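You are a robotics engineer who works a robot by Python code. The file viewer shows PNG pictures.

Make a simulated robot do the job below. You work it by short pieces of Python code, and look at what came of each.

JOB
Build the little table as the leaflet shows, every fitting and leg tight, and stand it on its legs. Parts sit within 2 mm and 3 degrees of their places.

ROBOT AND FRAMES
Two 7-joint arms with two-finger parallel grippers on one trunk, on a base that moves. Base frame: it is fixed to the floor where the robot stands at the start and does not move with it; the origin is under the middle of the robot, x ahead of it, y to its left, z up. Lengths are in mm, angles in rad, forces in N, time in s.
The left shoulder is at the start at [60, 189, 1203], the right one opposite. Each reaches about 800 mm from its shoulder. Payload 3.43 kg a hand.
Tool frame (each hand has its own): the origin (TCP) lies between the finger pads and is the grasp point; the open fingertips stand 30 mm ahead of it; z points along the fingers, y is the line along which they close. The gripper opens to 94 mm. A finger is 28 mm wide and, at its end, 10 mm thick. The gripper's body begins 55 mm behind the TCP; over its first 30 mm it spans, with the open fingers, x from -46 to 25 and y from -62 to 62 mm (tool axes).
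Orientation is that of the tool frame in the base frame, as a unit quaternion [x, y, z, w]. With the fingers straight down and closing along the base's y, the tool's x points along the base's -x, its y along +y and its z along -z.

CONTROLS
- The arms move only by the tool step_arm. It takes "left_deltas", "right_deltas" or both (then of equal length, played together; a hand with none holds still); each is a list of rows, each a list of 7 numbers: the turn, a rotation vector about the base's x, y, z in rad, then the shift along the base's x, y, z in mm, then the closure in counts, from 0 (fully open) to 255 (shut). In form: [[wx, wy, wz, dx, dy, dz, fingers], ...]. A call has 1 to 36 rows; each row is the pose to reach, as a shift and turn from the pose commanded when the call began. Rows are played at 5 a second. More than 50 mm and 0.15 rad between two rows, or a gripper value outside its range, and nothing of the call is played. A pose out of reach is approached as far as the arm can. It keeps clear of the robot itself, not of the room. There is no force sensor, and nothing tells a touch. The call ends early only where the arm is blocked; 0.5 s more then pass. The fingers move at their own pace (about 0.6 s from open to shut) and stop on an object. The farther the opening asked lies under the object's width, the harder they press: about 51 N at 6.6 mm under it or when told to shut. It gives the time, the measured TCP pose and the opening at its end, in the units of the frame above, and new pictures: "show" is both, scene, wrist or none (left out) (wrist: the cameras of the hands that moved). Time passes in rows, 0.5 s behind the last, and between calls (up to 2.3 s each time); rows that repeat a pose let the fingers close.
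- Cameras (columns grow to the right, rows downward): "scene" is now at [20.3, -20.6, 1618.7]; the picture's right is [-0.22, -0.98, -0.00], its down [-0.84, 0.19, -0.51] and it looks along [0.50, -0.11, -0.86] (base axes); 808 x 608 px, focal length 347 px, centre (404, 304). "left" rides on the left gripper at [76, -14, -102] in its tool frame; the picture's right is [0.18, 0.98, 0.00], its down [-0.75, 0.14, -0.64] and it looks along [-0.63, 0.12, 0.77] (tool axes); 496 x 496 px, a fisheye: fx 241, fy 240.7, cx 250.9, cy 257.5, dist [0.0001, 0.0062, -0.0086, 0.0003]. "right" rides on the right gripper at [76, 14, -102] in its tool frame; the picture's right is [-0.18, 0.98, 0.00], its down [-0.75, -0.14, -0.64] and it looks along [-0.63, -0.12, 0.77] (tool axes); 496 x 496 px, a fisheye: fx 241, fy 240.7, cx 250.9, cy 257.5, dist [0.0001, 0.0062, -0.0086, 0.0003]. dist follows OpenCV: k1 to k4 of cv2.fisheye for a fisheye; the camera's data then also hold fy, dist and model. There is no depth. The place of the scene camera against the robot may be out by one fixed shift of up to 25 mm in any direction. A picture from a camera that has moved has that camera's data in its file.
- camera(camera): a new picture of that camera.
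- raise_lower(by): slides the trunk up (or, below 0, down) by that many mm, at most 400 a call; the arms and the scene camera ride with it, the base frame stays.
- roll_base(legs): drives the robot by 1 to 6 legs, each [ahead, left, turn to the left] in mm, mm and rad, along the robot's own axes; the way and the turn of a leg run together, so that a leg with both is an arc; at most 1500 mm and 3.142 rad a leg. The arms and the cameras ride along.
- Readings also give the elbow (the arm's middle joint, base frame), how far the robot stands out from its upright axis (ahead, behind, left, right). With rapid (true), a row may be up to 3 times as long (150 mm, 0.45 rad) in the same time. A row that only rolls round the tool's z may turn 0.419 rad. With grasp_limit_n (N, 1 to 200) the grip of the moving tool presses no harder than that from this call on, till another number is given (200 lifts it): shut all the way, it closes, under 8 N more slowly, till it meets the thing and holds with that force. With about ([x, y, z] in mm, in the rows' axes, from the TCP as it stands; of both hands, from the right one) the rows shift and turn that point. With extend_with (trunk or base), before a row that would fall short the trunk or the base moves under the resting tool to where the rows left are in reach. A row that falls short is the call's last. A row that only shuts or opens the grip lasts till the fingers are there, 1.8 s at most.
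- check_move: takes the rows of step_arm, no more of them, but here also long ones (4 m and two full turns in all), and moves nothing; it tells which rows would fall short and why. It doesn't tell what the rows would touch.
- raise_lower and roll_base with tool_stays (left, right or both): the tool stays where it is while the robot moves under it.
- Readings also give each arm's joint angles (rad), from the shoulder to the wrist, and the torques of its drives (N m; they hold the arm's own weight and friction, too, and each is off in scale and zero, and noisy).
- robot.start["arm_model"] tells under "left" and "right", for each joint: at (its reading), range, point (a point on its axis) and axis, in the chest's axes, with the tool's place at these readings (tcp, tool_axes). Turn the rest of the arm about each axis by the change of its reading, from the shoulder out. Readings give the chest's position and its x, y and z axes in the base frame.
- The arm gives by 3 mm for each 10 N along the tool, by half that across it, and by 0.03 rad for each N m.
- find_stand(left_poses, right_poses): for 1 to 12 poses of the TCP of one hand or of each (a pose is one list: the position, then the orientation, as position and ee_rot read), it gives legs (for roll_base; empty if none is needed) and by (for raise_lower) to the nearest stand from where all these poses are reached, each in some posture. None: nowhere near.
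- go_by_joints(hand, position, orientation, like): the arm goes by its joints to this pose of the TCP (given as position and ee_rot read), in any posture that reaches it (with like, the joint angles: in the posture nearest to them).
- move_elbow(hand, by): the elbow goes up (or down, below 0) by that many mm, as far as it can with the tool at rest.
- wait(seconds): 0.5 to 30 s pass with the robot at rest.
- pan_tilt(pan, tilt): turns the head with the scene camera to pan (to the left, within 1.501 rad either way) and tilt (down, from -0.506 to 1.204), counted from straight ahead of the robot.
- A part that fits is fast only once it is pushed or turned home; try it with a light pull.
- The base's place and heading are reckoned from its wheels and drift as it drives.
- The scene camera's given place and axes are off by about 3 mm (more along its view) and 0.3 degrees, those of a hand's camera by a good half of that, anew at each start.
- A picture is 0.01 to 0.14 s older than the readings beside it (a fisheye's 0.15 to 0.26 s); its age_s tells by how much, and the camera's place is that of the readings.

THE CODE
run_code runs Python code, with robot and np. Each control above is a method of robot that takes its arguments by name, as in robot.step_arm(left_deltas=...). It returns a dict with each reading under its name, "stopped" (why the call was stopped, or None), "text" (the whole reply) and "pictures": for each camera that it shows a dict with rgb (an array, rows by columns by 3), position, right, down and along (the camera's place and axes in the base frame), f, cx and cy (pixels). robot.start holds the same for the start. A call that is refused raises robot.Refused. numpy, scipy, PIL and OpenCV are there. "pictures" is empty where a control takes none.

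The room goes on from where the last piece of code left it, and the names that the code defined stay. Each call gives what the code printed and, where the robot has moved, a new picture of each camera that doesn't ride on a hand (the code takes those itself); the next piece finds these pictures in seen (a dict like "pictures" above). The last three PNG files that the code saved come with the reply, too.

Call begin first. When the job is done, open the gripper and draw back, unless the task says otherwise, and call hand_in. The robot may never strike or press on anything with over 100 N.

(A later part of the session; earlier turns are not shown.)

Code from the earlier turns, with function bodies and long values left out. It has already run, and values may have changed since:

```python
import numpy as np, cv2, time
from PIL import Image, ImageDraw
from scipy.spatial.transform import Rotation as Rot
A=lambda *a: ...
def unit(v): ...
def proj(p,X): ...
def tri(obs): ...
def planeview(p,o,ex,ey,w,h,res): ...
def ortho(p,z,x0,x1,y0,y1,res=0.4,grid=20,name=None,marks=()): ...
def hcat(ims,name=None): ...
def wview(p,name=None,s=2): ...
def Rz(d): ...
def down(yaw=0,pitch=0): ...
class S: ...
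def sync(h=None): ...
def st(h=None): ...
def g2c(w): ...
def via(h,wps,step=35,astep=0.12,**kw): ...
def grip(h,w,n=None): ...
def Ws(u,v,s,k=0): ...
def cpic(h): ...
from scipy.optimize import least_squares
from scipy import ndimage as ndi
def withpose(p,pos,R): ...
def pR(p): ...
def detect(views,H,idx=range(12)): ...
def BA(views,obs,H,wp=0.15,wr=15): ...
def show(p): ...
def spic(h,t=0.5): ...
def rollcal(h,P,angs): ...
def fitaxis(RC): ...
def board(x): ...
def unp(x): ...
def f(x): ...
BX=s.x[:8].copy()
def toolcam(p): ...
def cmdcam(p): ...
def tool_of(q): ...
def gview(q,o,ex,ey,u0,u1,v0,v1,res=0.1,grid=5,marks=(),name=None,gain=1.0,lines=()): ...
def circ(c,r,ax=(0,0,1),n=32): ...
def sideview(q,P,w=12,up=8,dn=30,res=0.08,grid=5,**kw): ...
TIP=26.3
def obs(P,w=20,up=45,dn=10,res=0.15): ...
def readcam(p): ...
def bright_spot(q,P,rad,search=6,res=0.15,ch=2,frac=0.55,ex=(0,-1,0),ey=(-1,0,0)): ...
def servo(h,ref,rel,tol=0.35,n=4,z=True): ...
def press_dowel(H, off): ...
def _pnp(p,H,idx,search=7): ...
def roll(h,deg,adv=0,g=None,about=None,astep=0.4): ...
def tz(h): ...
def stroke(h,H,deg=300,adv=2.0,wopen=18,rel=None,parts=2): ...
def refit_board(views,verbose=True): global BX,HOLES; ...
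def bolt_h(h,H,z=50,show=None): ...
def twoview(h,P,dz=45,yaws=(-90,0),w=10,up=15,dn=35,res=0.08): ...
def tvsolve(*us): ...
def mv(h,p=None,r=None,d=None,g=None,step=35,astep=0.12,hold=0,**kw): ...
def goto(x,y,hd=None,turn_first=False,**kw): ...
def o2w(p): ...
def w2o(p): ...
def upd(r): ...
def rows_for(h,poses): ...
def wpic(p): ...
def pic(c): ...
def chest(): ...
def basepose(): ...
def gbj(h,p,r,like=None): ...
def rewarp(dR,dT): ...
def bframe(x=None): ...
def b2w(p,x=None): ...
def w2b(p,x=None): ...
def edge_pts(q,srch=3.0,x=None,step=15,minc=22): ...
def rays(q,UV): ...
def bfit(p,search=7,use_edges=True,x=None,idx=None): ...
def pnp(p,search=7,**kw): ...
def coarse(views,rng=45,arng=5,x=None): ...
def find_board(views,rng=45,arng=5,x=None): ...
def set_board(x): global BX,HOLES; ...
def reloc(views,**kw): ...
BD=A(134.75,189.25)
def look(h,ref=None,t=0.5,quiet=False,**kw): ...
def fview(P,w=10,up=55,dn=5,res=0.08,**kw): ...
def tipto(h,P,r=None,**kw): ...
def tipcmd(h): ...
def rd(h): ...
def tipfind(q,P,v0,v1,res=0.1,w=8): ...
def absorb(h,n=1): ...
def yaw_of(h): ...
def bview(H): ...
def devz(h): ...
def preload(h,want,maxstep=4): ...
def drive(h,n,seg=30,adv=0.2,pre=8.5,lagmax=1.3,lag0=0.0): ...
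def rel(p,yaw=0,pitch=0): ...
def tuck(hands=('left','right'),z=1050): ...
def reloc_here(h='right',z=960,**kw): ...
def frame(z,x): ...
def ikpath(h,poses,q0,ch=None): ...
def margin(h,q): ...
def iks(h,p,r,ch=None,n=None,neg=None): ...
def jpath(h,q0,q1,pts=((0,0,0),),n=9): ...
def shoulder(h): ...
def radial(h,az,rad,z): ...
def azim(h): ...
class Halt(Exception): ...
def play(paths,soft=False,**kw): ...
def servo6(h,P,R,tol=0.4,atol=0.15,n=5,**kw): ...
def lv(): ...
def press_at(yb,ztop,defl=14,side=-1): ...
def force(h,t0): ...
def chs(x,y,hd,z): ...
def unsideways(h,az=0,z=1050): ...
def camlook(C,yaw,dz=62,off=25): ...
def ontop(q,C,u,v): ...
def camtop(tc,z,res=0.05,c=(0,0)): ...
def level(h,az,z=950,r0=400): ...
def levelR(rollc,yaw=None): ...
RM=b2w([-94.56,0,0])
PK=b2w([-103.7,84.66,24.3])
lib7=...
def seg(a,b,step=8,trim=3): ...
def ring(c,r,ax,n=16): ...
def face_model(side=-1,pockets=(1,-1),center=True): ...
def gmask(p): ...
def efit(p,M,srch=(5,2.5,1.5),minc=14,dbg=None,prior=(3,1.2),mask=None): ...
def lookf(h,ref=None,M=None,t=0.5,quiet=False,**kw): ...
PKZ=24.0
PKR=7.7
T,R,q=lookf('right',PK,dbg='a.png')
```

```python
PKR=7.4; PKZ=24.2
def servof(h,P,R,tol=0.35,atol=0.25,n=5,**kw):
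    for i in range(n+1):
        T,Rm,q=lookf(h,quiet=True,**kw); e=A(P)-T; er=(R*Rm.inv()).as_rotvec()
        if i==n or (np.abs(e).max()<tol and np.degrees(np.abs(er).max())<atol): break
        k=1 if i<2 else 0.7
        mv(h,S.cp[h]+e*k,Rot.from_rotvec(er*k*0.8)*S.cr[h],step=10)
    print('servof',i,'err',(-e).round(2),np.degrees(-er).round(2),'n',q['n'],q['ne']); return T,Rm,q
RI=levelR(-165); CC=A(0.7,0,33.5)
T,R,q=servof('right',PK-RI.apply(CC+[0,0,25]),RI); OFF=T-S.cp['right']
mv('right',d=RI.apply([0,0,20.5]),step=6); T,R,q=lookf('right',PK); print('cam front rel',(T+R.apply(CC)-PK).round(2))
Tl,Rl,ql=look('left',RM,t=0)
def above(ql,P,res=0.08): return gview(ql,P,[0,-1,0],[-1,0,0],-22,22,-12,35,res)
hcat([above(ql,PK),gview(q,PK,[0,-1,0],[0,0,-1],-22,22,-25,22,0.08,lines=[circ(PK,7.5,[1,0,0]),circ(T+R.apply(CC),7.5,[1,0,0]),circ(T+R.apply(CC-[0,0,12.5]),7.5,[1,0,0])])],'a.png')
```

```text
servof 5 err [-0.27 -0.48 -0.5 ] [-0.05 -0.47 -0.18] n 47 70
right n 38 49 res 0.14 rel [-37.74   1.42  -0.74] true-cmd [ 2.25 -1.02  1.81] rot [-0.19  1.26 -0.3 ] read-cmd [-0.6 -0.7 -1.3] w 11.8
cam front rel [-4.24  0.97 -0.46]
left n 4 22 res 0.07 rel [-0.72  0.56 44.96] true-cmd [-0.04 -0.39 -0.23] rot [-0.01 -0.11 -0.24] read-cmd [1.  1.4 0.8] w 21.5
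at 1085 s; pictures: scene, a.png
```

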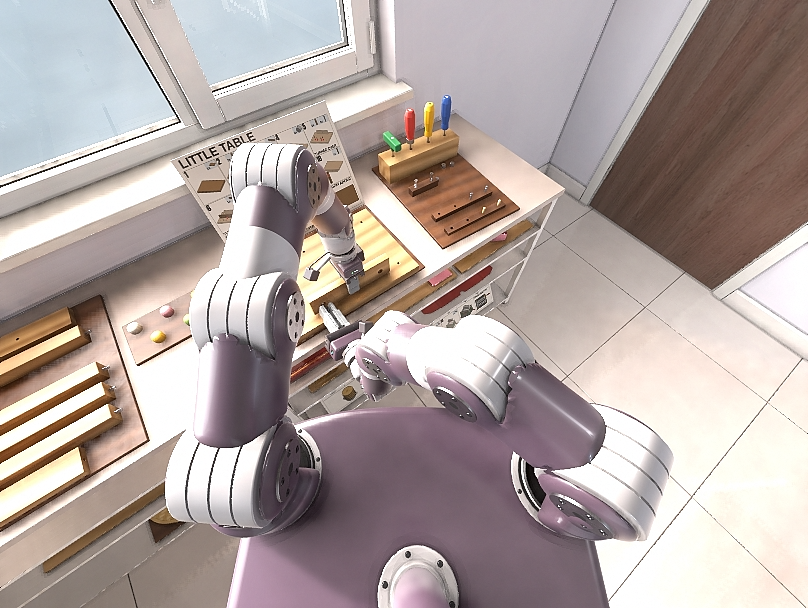

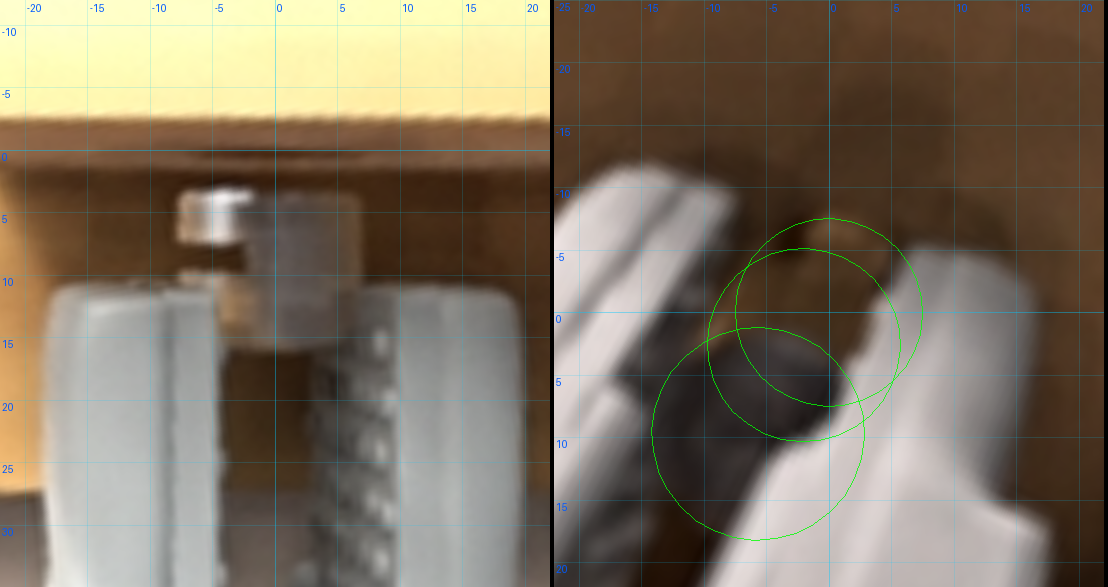

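```python
ims=[]
mv('right',d=[0,-0.7,0.3]); 
for dx in(4.5,3,3):
    mv('right',d=[dx,0,0],step=1.5); upd(robot.wait(seconds=0.5)); Tl,Rl,ql=look('left',RM,t=0,quiet=True); ims.append(above(ql,PK,0.1)); print(rd('right'),(Tl-S.cp['left']).round(1))
hcat(ims,'a.png')
```

```text
dev(tool) [ 0.1  0.1 -0.7] tq7 0.09 lag -0.2 q7 -2.91 [ 0.  -0.2 -0.2]
dev(tool) [ 0.1  0.4 -0.3] tq7 0.04 lag -0.1 q7 -2.91 [-0.1 -0.3 -0.3]
dev(tool) [ 0.9  0.2 -0.7] tq7 0.06 lag -0.2 q7 -2.92 [-0.1 -0.2 -0.3]
at 1089 s; pictures: scene, a.png
```

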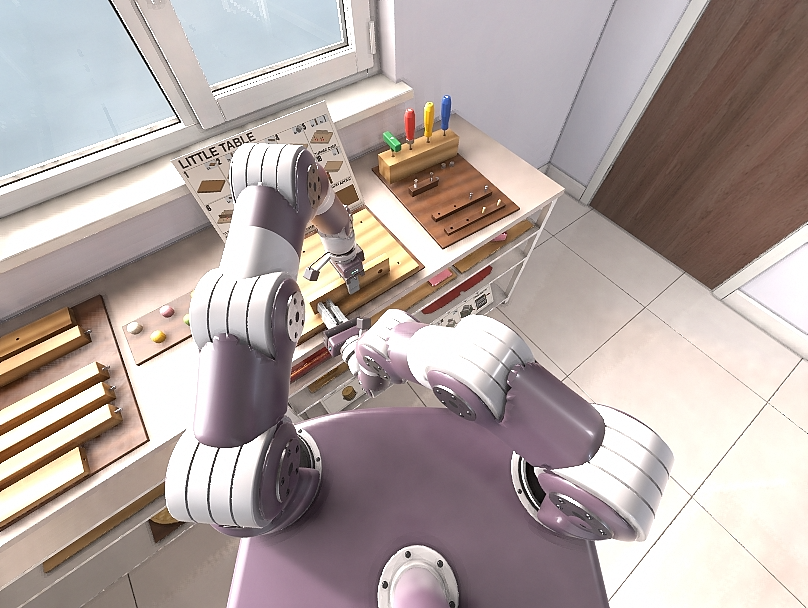

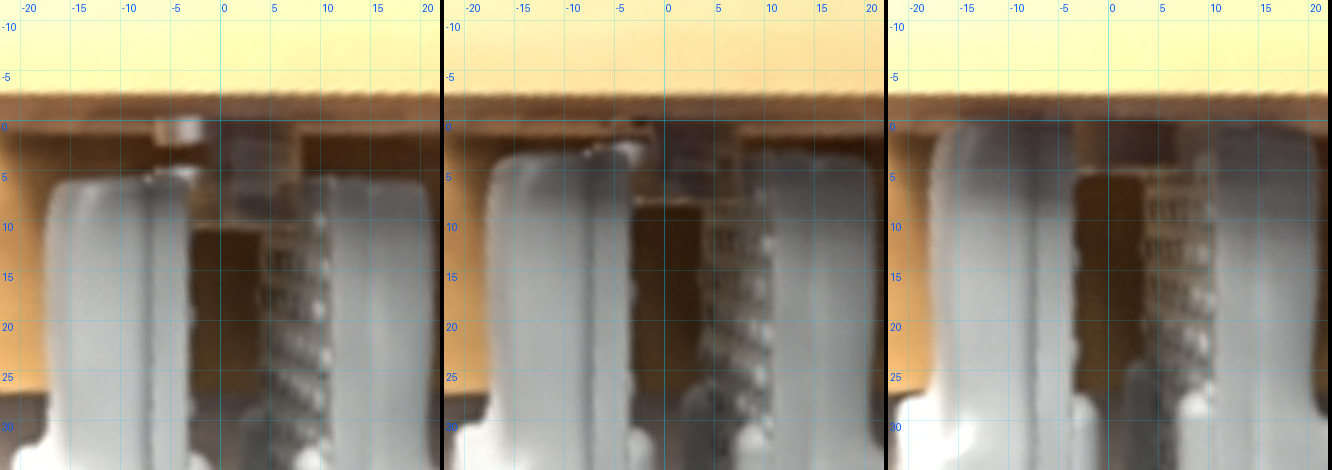

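```python
xface=S.cp['right'].copy()
grip('right',22); mv('right',d=[-12,0,0],step=6); upd(robot.wait(seconds=0.5)); ims=[above(look('left',t=0,quiet=True)[2],PK,0.1)]
grip('right',0); mv('right',xface+A(-3,0,0),step=3); mv('right',xface+A(4.5,0,0),step=2); upd(robot.wait(seconds=0.5)); print(rd('right')); ims.append(above(look('left',t=0)[2],PK,0.1))
mv('right',xface+A(-30,0,0),step=8); grip('right',50); T,R,q=lookf('right',PK); ims.append(above(look('left',t=0,quiet=True)[2],PK,0.1))
def faceview(q,P,res=0.05): return gview(q,P,[0,-1,0],[0,0,-1],-12,12,-12,12,res,gain=1.5)
hcat(ims+[faceview(q,PK)],'a.png')
```

```text
dev(tool) [-1.1  1.1 -5.9] tq7 0.07 lag 0.1 q7 -2.91
left n 4 24 res 0.04 rel [ 490.52 -253.64  820.33] true-cmd [ 0.03 -0.47 -0.05] rot [-0.01 -0.09 -0.19] read-cmd [1.4 0.1 0.9] w 21.5
right n 71 83 res 0.18 rel [-58.77  -1.6   -1.61] true-cmd [ 0.72 -3.35  0.64] rot [ 0.3  -0.    0.47] read-cmd [ 0.9 -0.3 -1.4] w 49.9
at 1097 s; pictures: scene, a.png
```

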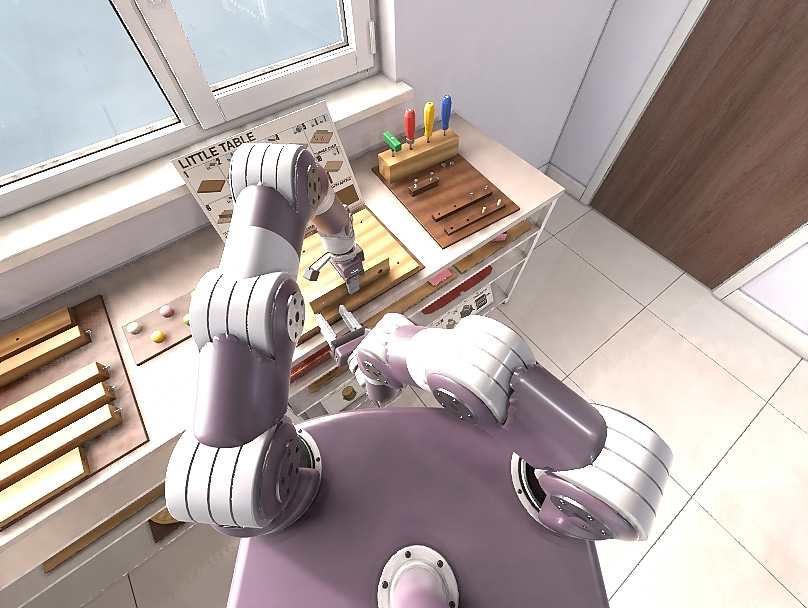

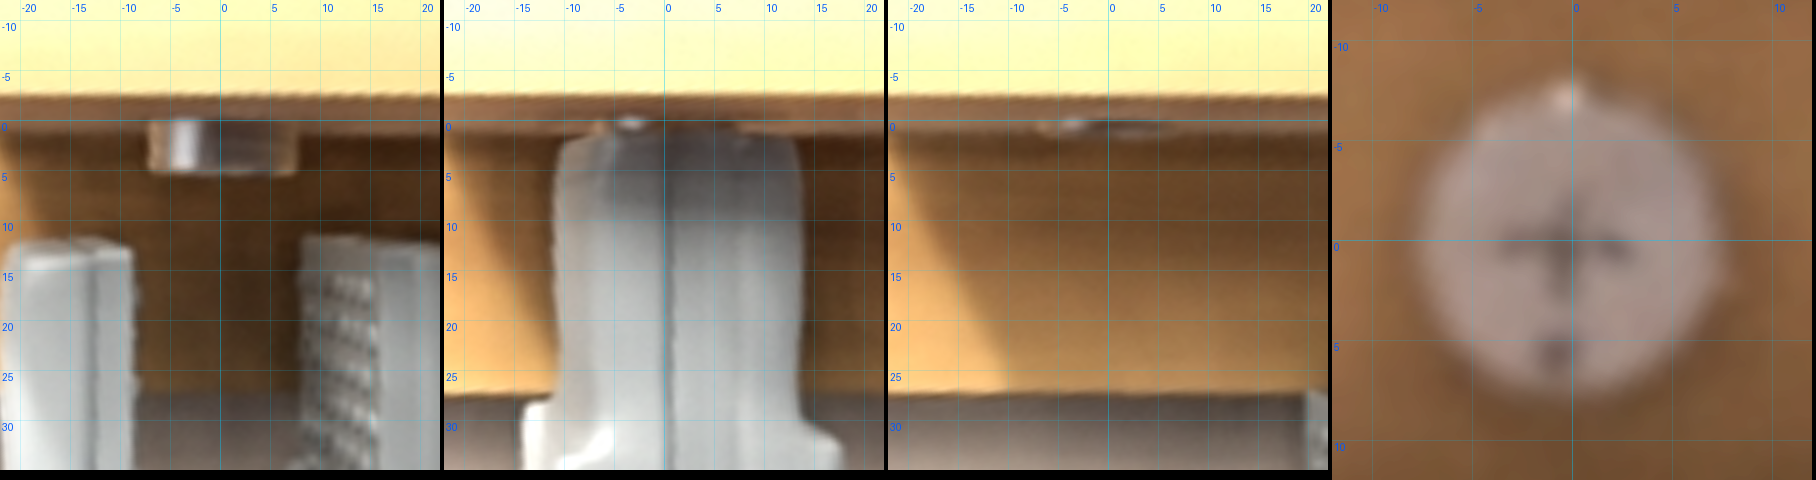

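```python
grip('right',0); t0=S.tq['right'].copy(); ims=[]
mv('right',xface+A(-3,3,0),step=6)
for dx in(4,8,12):
    mv('right',xface+A(dx,3,0),step=2); upd(robot.wait(seconds=0.5)); print(rd('right'),force('right',t0).round(0),(S.pos['left']-S.cp['left']).round(1),tz('left')); ims.append(above(look('left',t=0,quiet=True)[2],PK,0.1))
mv('right',xface+A(-30,0,0),step=5); upd(robot.wait(seconds=0.5)); ims.append(gview(look('left',t=0,quiet=True)[2],PK,[0,-1,0],[-1,0,0],-12,12,-6,8,0.04))
hcat(ims,'a.png')
```

```text
dev(tool) [-1.1 -0.2 -4. ] tq7 0.04 lag 0.1 q7 -2.91 [-12.   0.   2.] [1.5 0.1 0.8] 0.4708191461528352
dev(tool) [-1.9  0.4 -5.6] tq7 0.05 lag 0.1 q7 -2.92 [-17.   1.   3.] [2.1 0.2 0.8] 0.7947062804844814
dev(tool) [-0.9  0.  -8.7] tq7 0.05 lag -0.1 q7 -2.92 [-20.   0.   4.] [4.7 1.6 1.1] 1.0407854675834867
at 1106 s; pictures: scene, a.png
```

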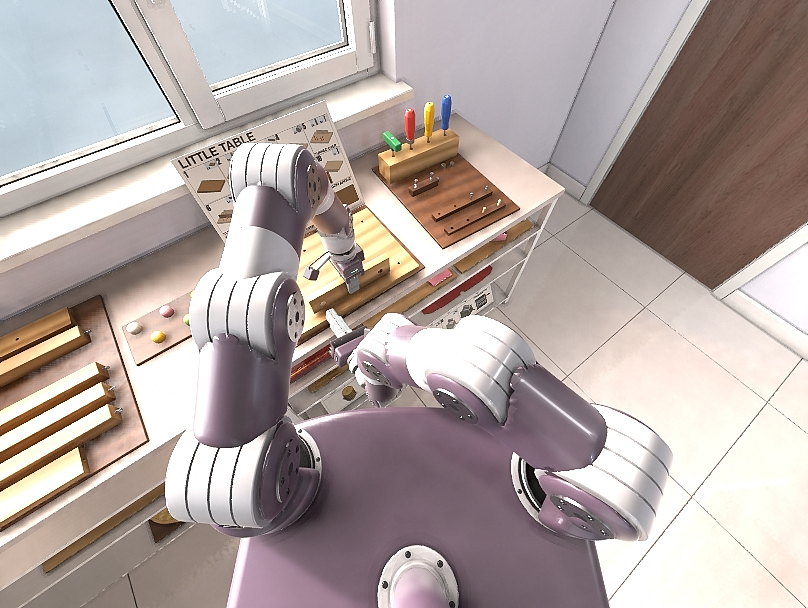

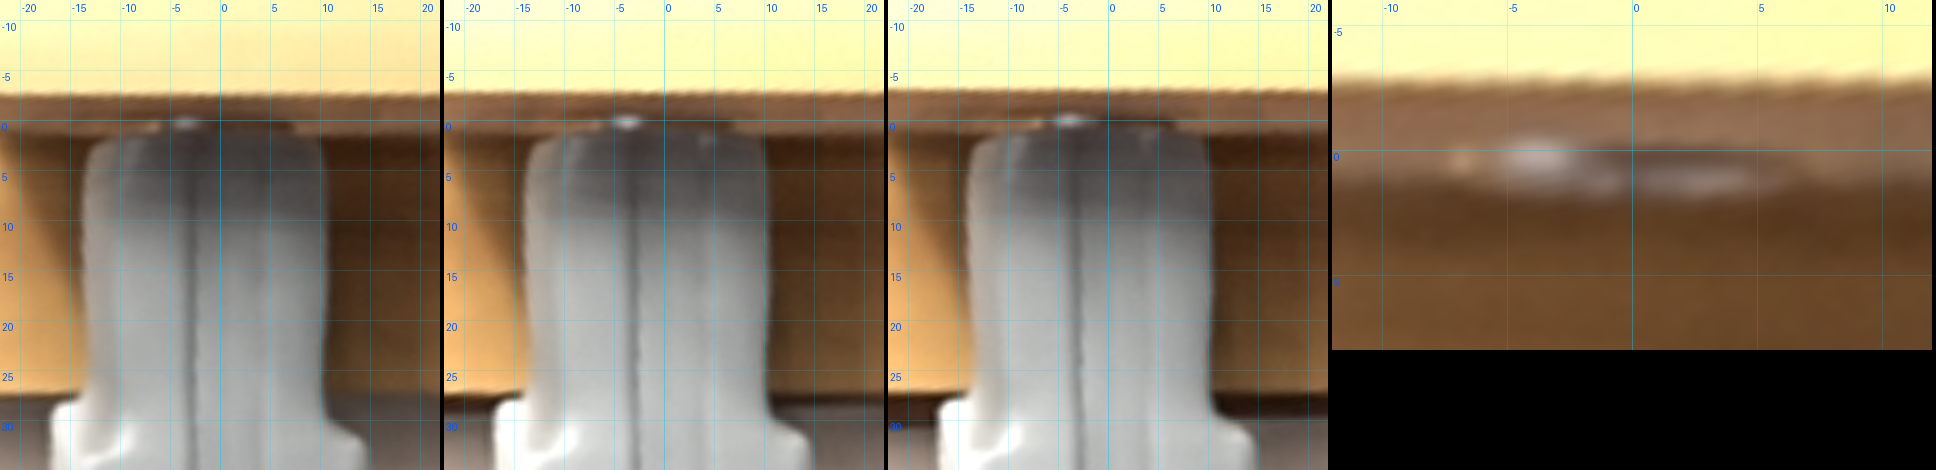

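```python
_goto=goto
def goto(x,y,hd=None,turn_first=False,**kw):
    h0=basepose()[2]; 
    if hd is not None: hd=np.degrees(h0)+(hd-np.degrees(h0))/0.964
    r=_goto(x,y,hd,turn_first,**kw); b=basepose(); dR=Rot.from_euler('z',-0.036*(b[2]-h0)); c=A(b[0],b[1],0); rewarp(dR,c-dR.apply(c)); return r
def unlevel(h='right',az=-15):
    mv(h,[min(S.cp[h][0],400),S.cp[h][1],S.cp[h][2]]); mv(h,[340,S.cp[h][1]*0.5-128,900])
    rl=np.degrees((levelR(0).inv()*S.cr[h]).as_rotvec()[2]); roll(h,-rl,astep=0.3)
    for pit,rad in((80,400),(50,380),(25,350),(0,330)): mv(h,radial(h,az,rad,930 if pit>30 else 960),down(az,pit),astep=0.1)
    print(h,S.q[h].round(2))
def release_rail(h='left'):
    grip(h,40); mv(h,d=[0,0,110],step=20)
release_rail(); unlevel(); upd(robot.raise_lower(by=70)); sync(); tuck()
goto(60,-400,0,turn_first=False); goto(140,-560); 
C4=A(735,-803.8,765.5)
mv('right',[640,-760,950],down(0,0)); q=cmdcam(spic('right'))
ortho(q,765.5,640,800,-860,-660,0.25,20,'a.png',marks=[C4,(746.2,-775.4),(705,-711.4)]).size
```

```text
right [-0.38  0.29  0.44  1.94  0.    0.47  0.01]
base [  55.342 -396.758    0.04 ] chest [43.1, -391.0, 1208.8]
base [ 142.465 -558.096    0.009] chest [122.5, -557.6, 1209.0]
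at 1132 s; pictures: scene, a.png
```

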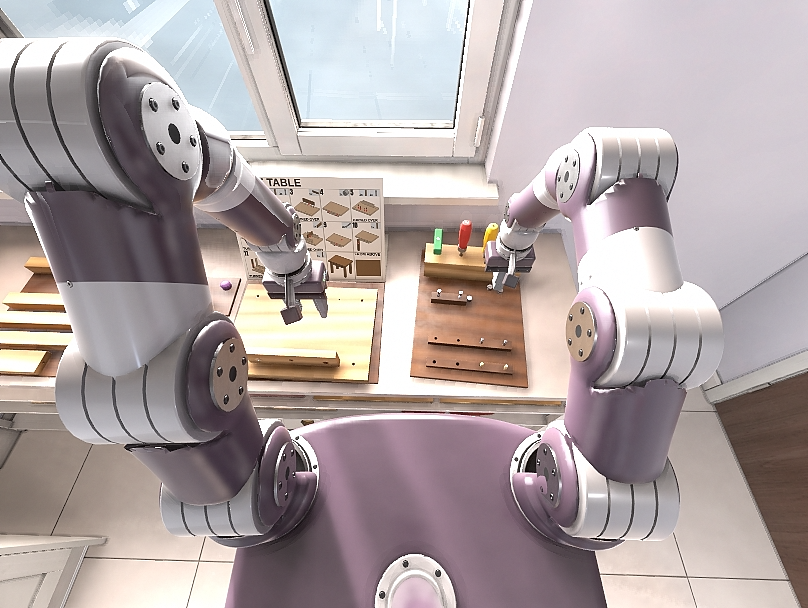

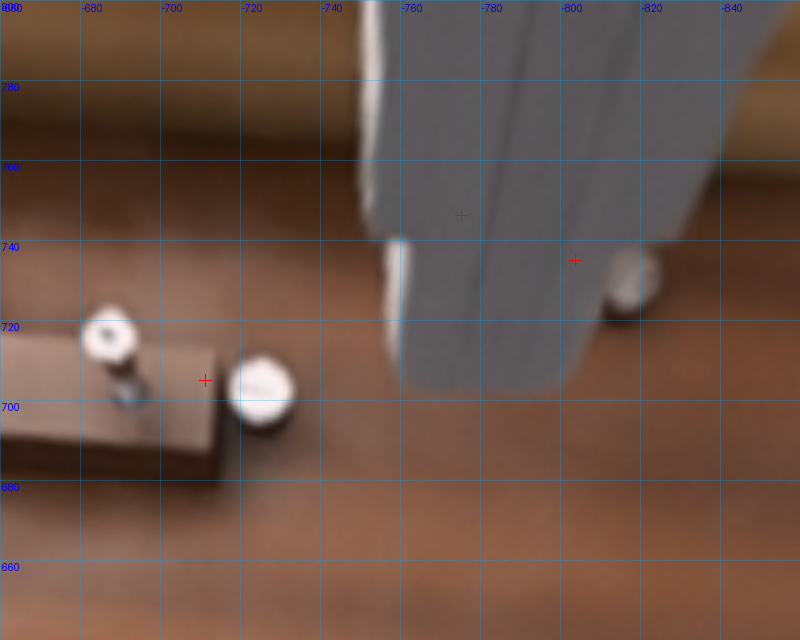

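```python
rewarp(Rz(0),A(3,13.5,0)); grip('right',70)
mv('right',[690,-765,870],down(0,5)); q=cmdcam(spic('right'))
def disc(q,P,rad=7.5,search=7):
    """grey disc on brown: centre by a ring fit"""
    H=search+rad+4; res=0.15; im=planeview(q,A(P)+A(H,H,0),[0,-1,0],[-1,0,0],2*H,2*H,res).astype(float)
    g=im[...,2]/(im[...,0]+20); g=ndi.gaussian_filter(g,1.5); n=g.shape[0]; yy,xx=np.mgrid[:n,:n]*res-H
    k=int((rad+2)/res); ky,kx=np.mgrid[-k:k+1,-k:k+1]*res; r=np.hypot(kx,ky)
    K=((r<rad)&(r>rad-2))*1.0; K/=K.sum(); K2=((r>rad)&(r<rad+2))*1.0; K-=K2/K2.sum()
    sc=cv2.filter2D(g*np.minimum(im[...,2]/60,1),-1,K); sc[np.hypot(xx,yy)>search]=-9; j,i=np.unravel_index(sc.argmax(),sc.shape)
    return A(P)+A(-yy[j,i],-xx[j,i],0)
C2=disc(q,[705,-711.4,765.5]);C3=disc(q,[746.2,-775.4,765.5]);C4=disc(q,[735,-803.8,765.5]); print(C2,C3,C4)
ortho(q,765.5,640,800,-860,-660,0.25,20,'a.png',marks=[C2,C3,C4]).size
```

```text
[ 703.7  -710.45  765.5 ] [ 743.7 -774.   765.5] [ 732.5  -802.25  765.5 ]
at 1135 s; pictures: scene, a.png
```

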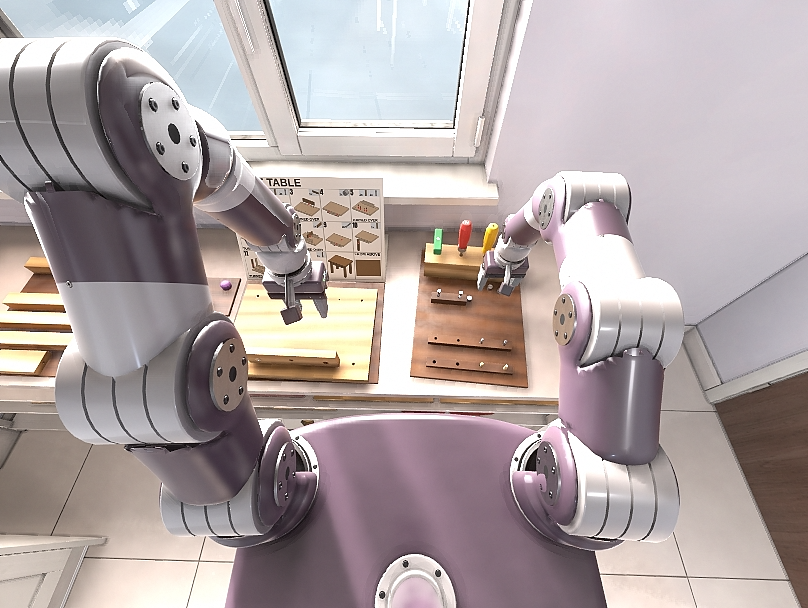

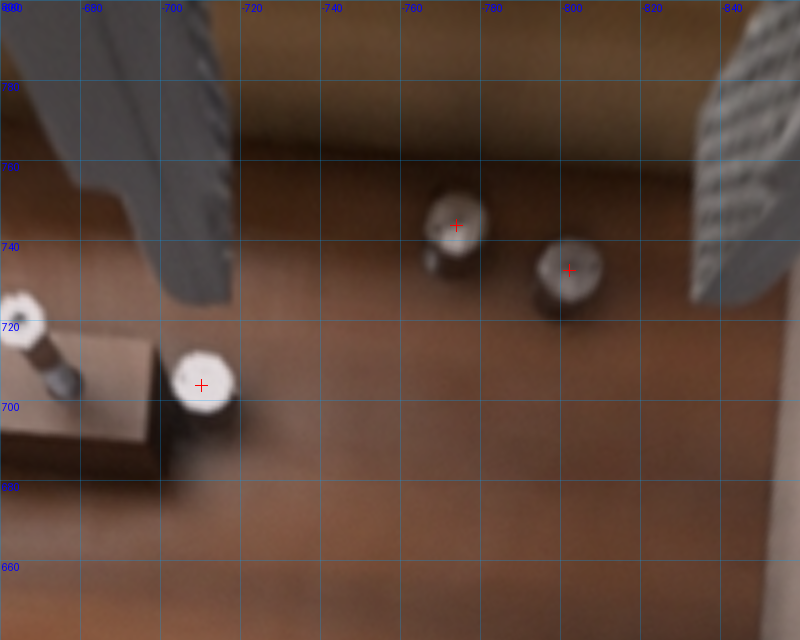

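```python
def shift_cam(C,D,r,off,wopen=21,zt=759.5):
    z=r.apply([0,0,1]); P=A(C[0],C[1],zt)+A(off)-z*TIP; Q=P+A(D[0]-C[0],D[1]-C[1],0)
    mv('right',P+A(-10,0,60),r,g=g2c(wopen+6)); grip('right',wopen); mv('right',P+A(0,0,14),step=12); p0=spic('right')
    c=disc(cmdcam(p0),[C[0],C[1],765.5],search=4); e=c-A(C[0],C[1],765.5); print('corr',e.round(1))
    if np.abs(e).max()>3: raise Halt('cam off')
    P=P+e; mv('right',P+A(0,0,14)); mv('right',P,step=4); print(rd('right'))
    if devz('right')>3: raise Halt('touch')
    w=grip('right',0,15); print('w',w)
    if w<8: raise Halt('missed')
    via('right',[(P+A(0,0,15),None,6),(P+A(-20,0,22),None,10),(Q+A(0,0,22),None,20),(Q+A(0,0,0.2),None,5)]); grip('right',24,200); mv('right',d=[0,0,50],step=15)
shift_cam(C4,[632,-800],down(0,12),[-6,0,0])
shift_cam(C3,[634,-745],down(0,12),[-6,0,0],24)
mv('right',[670,-765,870],down(0,0),g=g2c(70)); q=cmdcam(spic('right')); ortho(q,765.5,590,780,-860,-660,0.3,20,'a.png').size
```

```text
corr [ 1.  -0.7  0. ]
dev(tool) [ 1.1  0.8 -1.6] tq7 0.02 lag -0.1 q7 -0.22
w 13.2
corr [0.4 0.  0. ]
dev(tool) [1.5 1.3 0.3] tq7 0.05 lag 0.0 q7 -0.11
w 12.8
at 1160 s; pictures: scene, a.png
```

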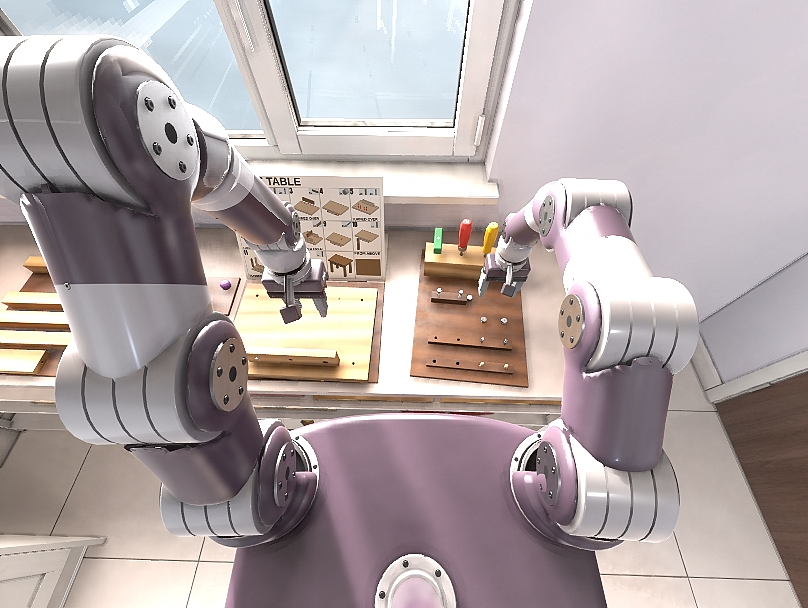

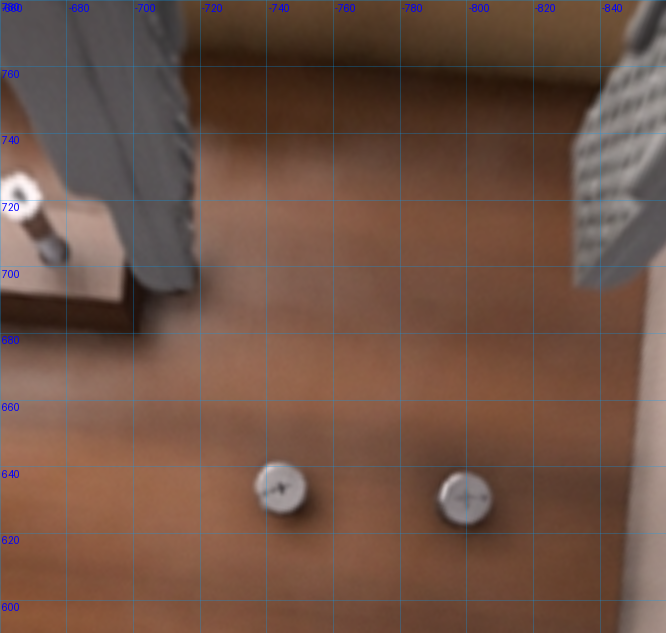

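```python
shift_cam(C2,[640,-690],down(86,0),[-0.4,-7,0],24)
C4=A(631,-799.5,765.5)
cv=[camlook(C4,0),camlook(C4,-90)]
cs=[disc(q,C4) for q in cv]; print(cs); Cx,e=tri([(q,proj(q,c)) for q,c in zip(cv,cs)]); print(Cx,e)
hcat([gview(q,c,[0,-1,0],[-1,0,0],-12,12,-12,12,0.05) for q,c in zip(cv,cs)],'a.png')
```

```text
corr [-0.2 -0.4  0. ]
dev(tool) [-0.9  1.5 -1.6] tq7 0.07 lag -0.1 q7 -1.47
w 13.3
[array([ 630.3, -800.2,  765.5]), array([ 630.45, -799.9 ,  765.5 ])]
[ 630.43  -800.175  764.907] [0.1, 0.1]
at 1180 s; pictures: scene, a.png
```

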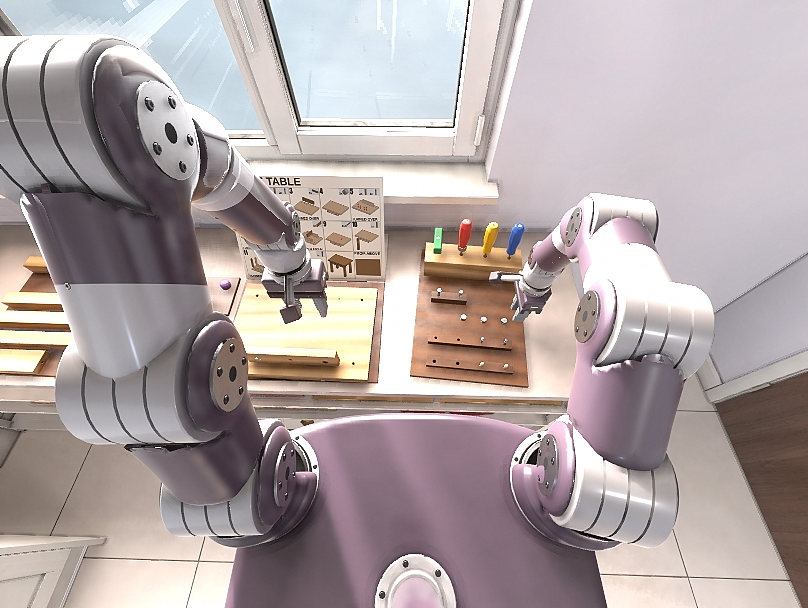

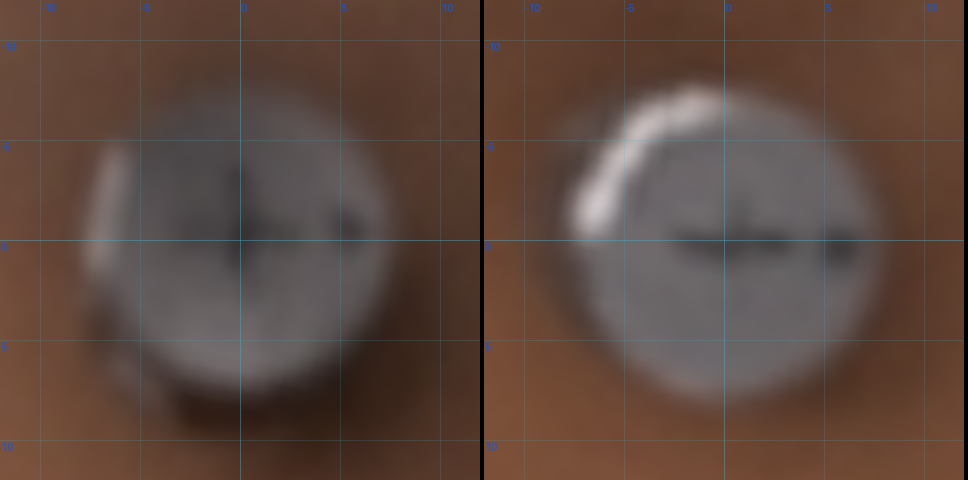

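```python
def pick_cam(C,arrow,ztop):
    r=down(arrow-15,0); d=(yaw_of('right')-(arrow-15)+180)%360-180
    mv('right',A(C[0],C[1],ztop+62)); 
    if abs(S.q['right'][6]+np.radians(d))>2.9: d-=360*np.sign(d)
    roll('right',d,astep=0.3); grip('right',24); mv('right',A(C[0],C[1],ztop+TIP+6),step=12); q=cmdcam(spic('right'))
    c=disc(q,[C[0],C[1],ztop],search=4); print('corr',(c-A(C[0],C[1],ztop)).round(2))
    mv('right',A(c[0],c[1],ztop+TIP+6)); mv('right',A(c[0],c[1],ztop+TIP-5),step=4); p1=spic('right'); print(rd('right'))
    w=grip('right',0,200); mv('right',d=[0,0,40],step=8); p2=spic('right'); print('w',w,S.w['right'])
    hcat([camtop(toolcam(p),21.3,0.06) for p in(p1,p2)],'a.png')
    if w<9: raise Halt('missed')
pick_cam([630.4,-800.1],269,765.2)
mv('right',d=[0,0,120]); mv('right',r=down(0,0),astep=0.3); tuck()
goto(60,-500); goto(-21,-69,-36.5)
vs=reloc_here('left',980); print(S.w)
```

```text
corr [-0.7   0.05  0.  ]
dev(tool) [ 1.4 -2.2 -0.1] tq7 0.06 lag -0.0 q7 1.70
w 12.6 12.6
base [  61.783 -501.327    0.012] chest [39.8, -510.7, 1206.5]
base [-24.091 -69.486  -0.692] chest [-27.8, -76.9, 1207.2]
coarse [ 1.99  8.   -3.   -1.75]
[[-0.03  0.58  1.78 -0.5   4.   69.  ]
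 [-0.37  0.55  1.8  -0.44  5.   50.  ]]
drift [ 7.8  -2.44  1.79 -2.22] base [-38.678 -91.134  -0.628]
{'left': 39.8, 'right': 12.6}
at 1204 s; pictures: scene, a.png
```

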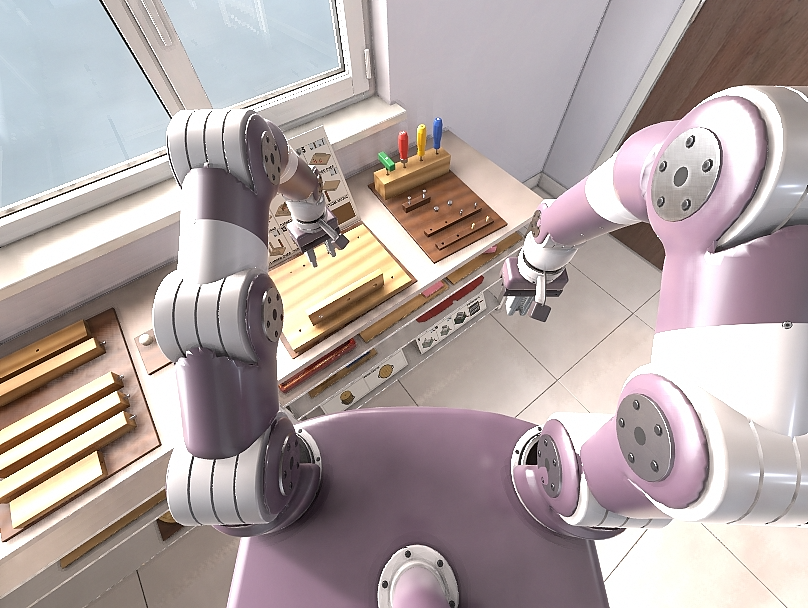

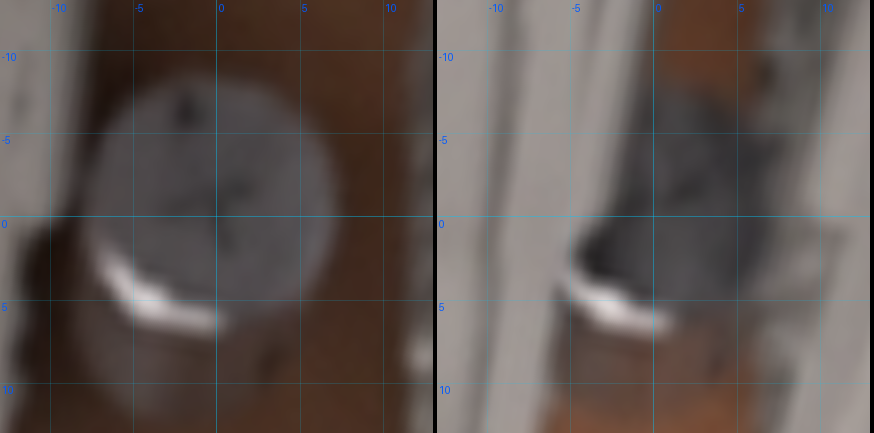

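```python
upd(robot.raise_lower(by=-70)); sync()
PK=b2w([-103.7,-84.66,24.2]); OB=b2w([-103.7-25,-8,0])
mv('left',OB+A(0,0,140),down(BX[3],0),g=g2c(0)); mv('left',r=down(BX[3]+90,0),astep=0.3); mv('left',OB+A(0,0,50),step=15); look('left',OB)
def to_level(PK,rollc=-165):
    level('right',-15,930,330); mv('right',[340,-256,900],levelR(0)); roll('right',rollc+15*np.sign(-rollc),astep=0.3)
    mv('right',PK+A(-105,0,30),levelR(rollc)); mv('right',PK+A(-80,0,0),step=15)
to_level(PK); RI=levelR(-165); CC=A(-0.7,0,33.8)
T,R,q=servof('right',PK-RI.apply(CC+[0,0,28]),RI,dbg='b.png'); OFF=T-S.cp['right']
mv('right',d=RI.apply([0,0,23]),step=6); T,R,q=lookf('right',PK); print('cam front rel',(T+R.apply(CC)-PK).round(2))
Tl,Rl,ql=look('left',OB,t=0)
def camcheck(): hcat([above(ql,PK),gview(q,PK,[0,-1,0],[0,0,-1],-22,22,-25,22,0.08,gain=1.4,lines=[circ(PK,7.5,[1,0,0]),circ(T+R.apply(CC-[0,0,12.5]),7.5,[1,0,0])])],'a.png')
camcheck()
```

```text
left n 4 18 res 0.02 rel [ 1.01 -1.39 50.64] true-cmd [ 1.01 -1.39  0.64] rot [-0.04 -0.11  0.09] read-cmd [-0.1 -1.4 -0.1] w 0.0
right [-0.37  0.27  1.45  1.54  0.01 -1.52  0.  ]
servof 3 err [-0.26 -0.24  0.31] [-0.17 -0.14  0.04] n 67 91
right n 43 59 res 0.20 rel [-39.49   0.09  -2.19] true-cmd [ 3.99  0.53 -0.11] rot [ 0.43 -0.19 -0.49] read-cmd [ 0.7 -0.4 -1.1] w 12.5
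cam front rel [-5.68 -0.06 -2.64]
left n 4 12 res 0.04 rel [ 1.47 -0.71 50.75] true-cmd [ 1.47 -0.71  0.75] rot [-0.07 -0.04  0.04] read-cmd [-1.  -0.4 -1.7] w 0.0
at 1228 s; pictures: scene, b.png, a.png
```

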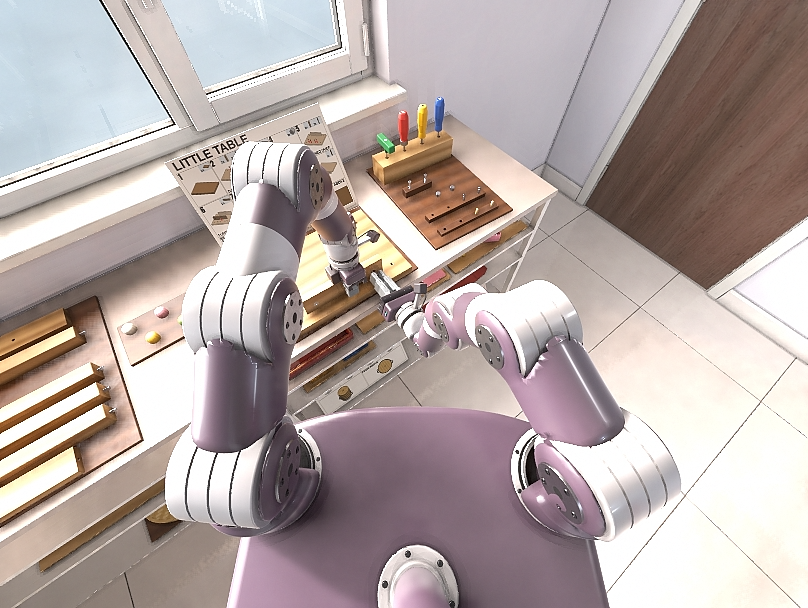

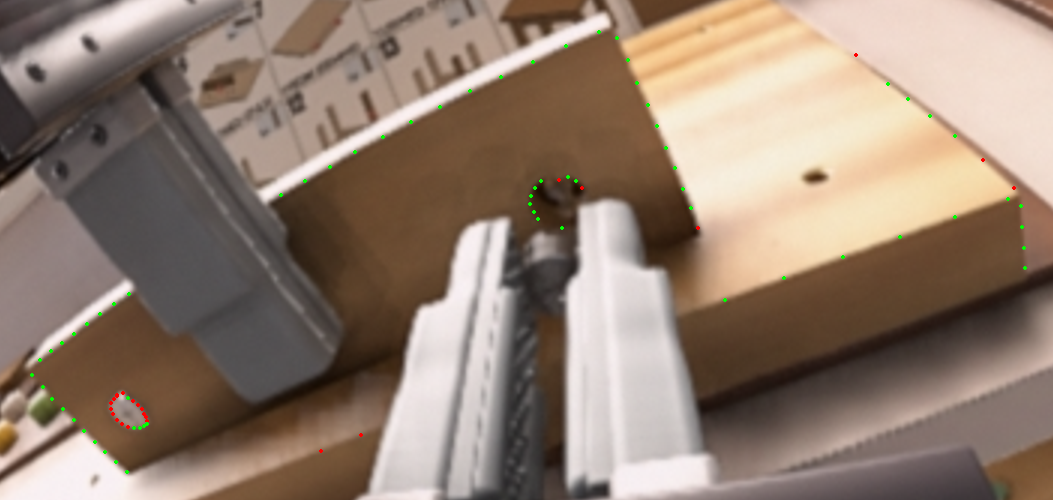

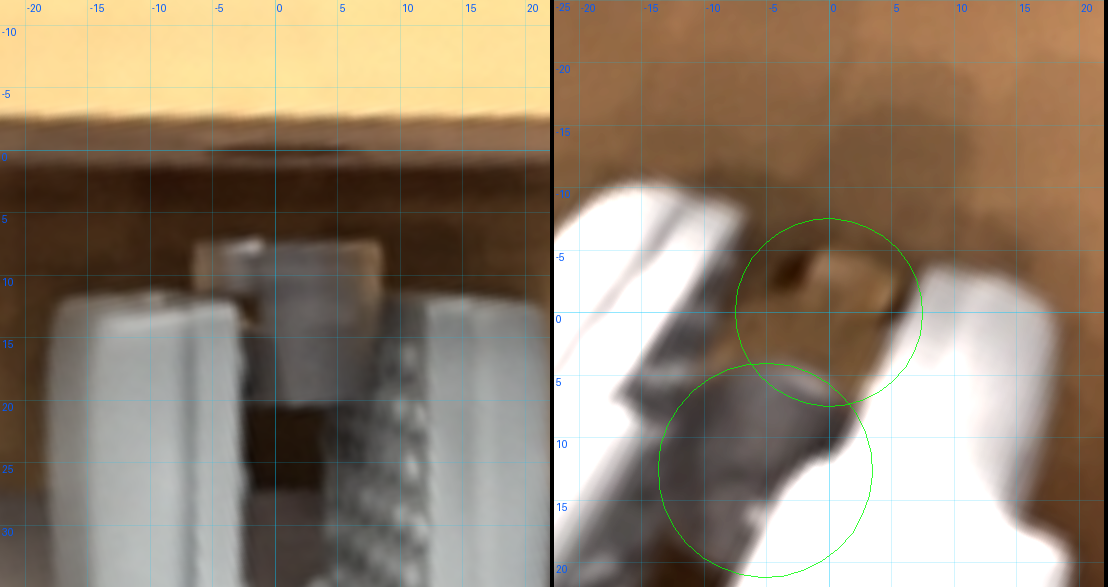

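```python
mv('right',d=RI.apply([0,0,-24]),step=8)
CC=A(1.4,0,30.6)
M=face_model(pockets=(-1,))
T,R,q=servof('right',PK-RI.apply(CC+[0,0,34]),RI,M=M,n=4); OFF=T-S.cp['right']; print(OFF)
hcat([camtop(toolcam(q),17.8,0.05),gview(q,PK,[0,-1,0],[0,0,-1],-13,13,-13,13,0.05,gain=1.5,lines=[circ(PK,7.5,[1,0,0])])],'a.png')
```

```text
servof 1 err [-0.35  0.14 -0.3 ] [-0.14 -0.14  0.1 ] n 61 74
[4.37  0.362 3.175]
at 1230 s; pictures: scene, a.png
```

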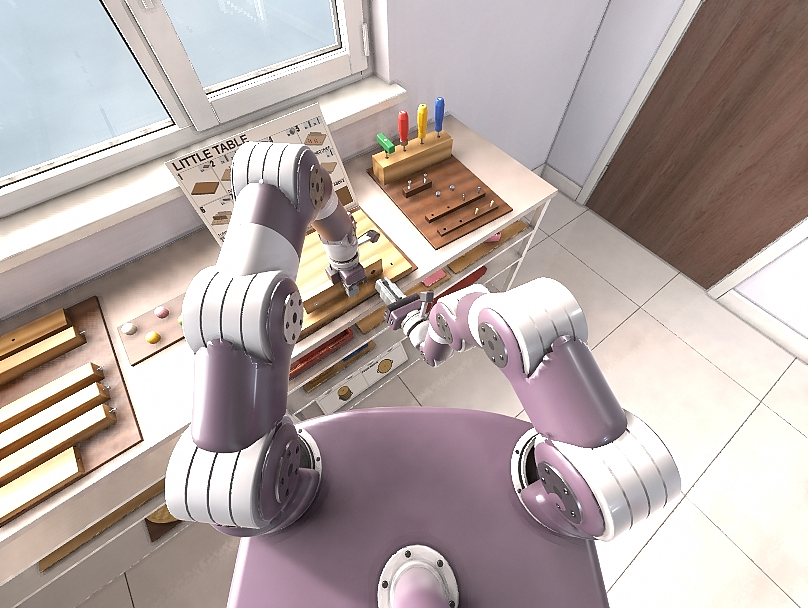

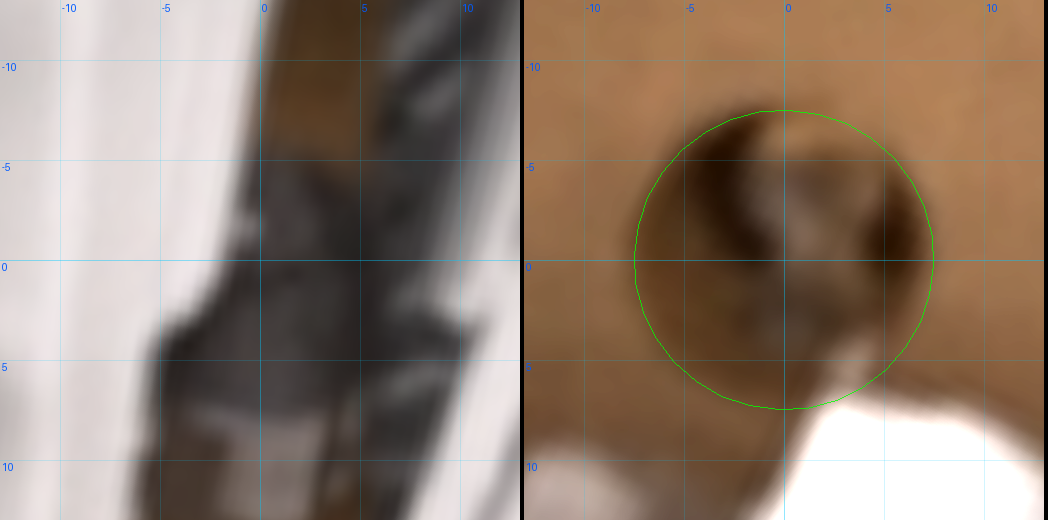

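```python
mv('right',d=RI.apply([0,0,31]),step=6); upd(robot.wait(seconds=0.5)); Tl,Rl,ql=look('left',OB,t=0); above(ql,PK,0.08).save('a.png')
```

```text
left n 4 14 res 0.03 rel [ 1.41 -0.78 50.7 ] true-cmd [ 1.41 -0.78  0.7 ] rot [-0.06 -0.05  0.05] read-cmd [-1.  -0.3 -1.7] w 0.0
at 1232 s; pictures: scene, a.png
```

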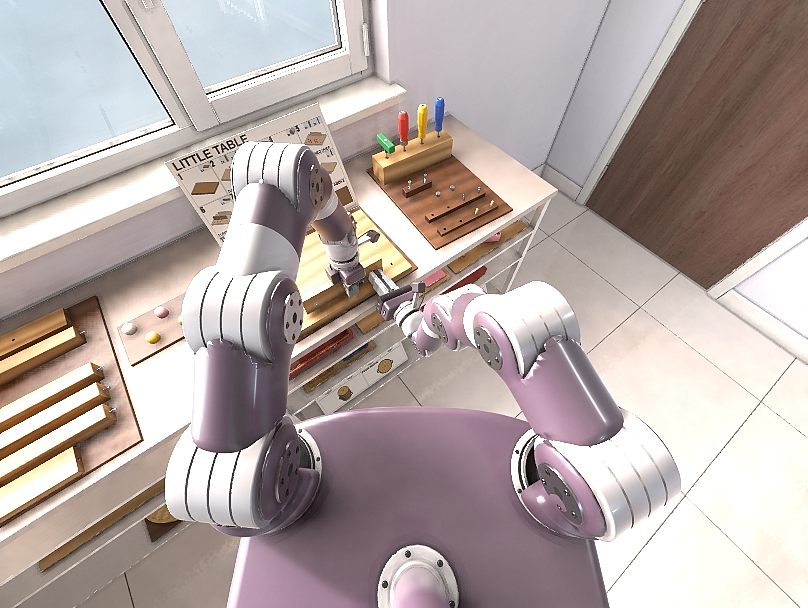

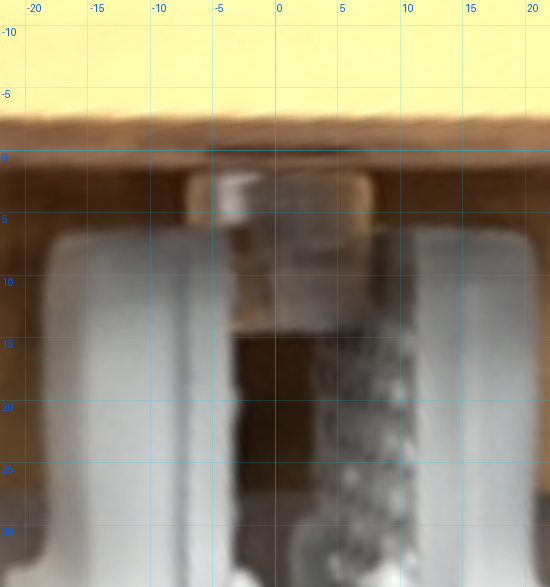

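```python
ims=[]
def lab(res=0.1):
    upd(robot.wait(seconds=0.5)); Tl,Rl,ql=look('left',OB,t=0,quiet=True); print(rd('right'),(Tl-OB).round(1)); return above(ql,PK,res)
for dx in(3.5,2.5):
    mv('right',d=RI.apply([0,0,dx]),step=1.5); ims.append(lab())
hcat(ims,'a.png')
```

```text
dev(tool) [-2.2  0.6 -0.7] tq7 0.04 lag -0.1 q7 -2.85 [ 1.3 -0.8 50.8]
dev(tool) [-2.4  0.6 -2.9] tq7 0.06 lag -0.1 q7 -2.85 [ 0.6 -1.  51.1]
at 1235 s; pictures: scene, a.png
```

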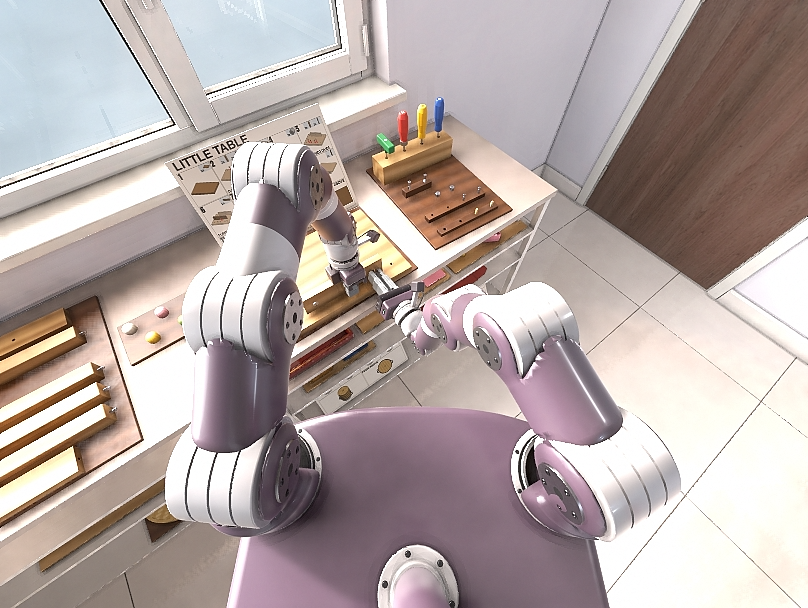

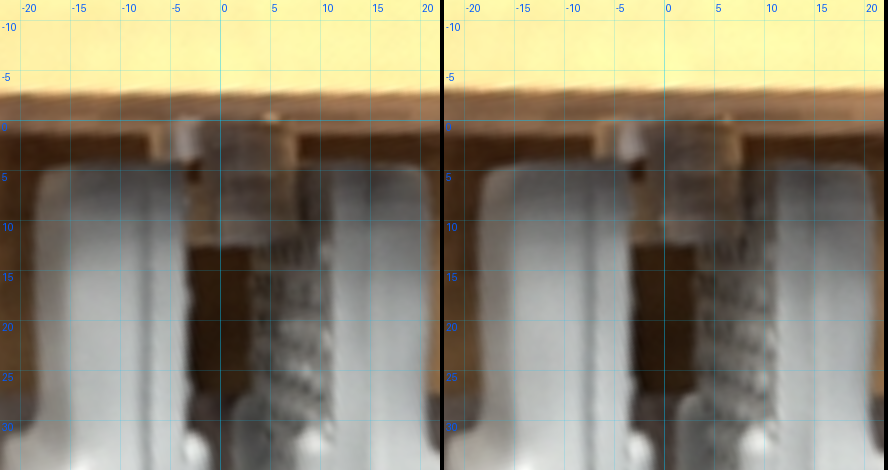

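```python
mv('right',d=RI.apply([0,0,-3.2]),step=1.5); T,R,q=lookf('right',PK,M=M,dbg='b.png'); print('cam front rel',(T+R.apply(CC)-PK).round(2))
gview(q,PK,[0,-1,0],[0,0,-1],-16,16,-16,16,0.04,gain=1.6,lines=[circ(PK,7.5,[1,0,0])]).save('a.png')
```

```text
right n 45 55 res 0.17 rel [-31.58   0.83  -2.03] true-cmd [3.94 0.69 2.8 ] rot [ 0.07  0.82 -0.  ] read-cmd [ 0.2  0.2 -2.6] w 12.5
cam front rel [-0.97  0.39 -1.07]
at 1236 s; pictures: scene, b.png, a.png
```

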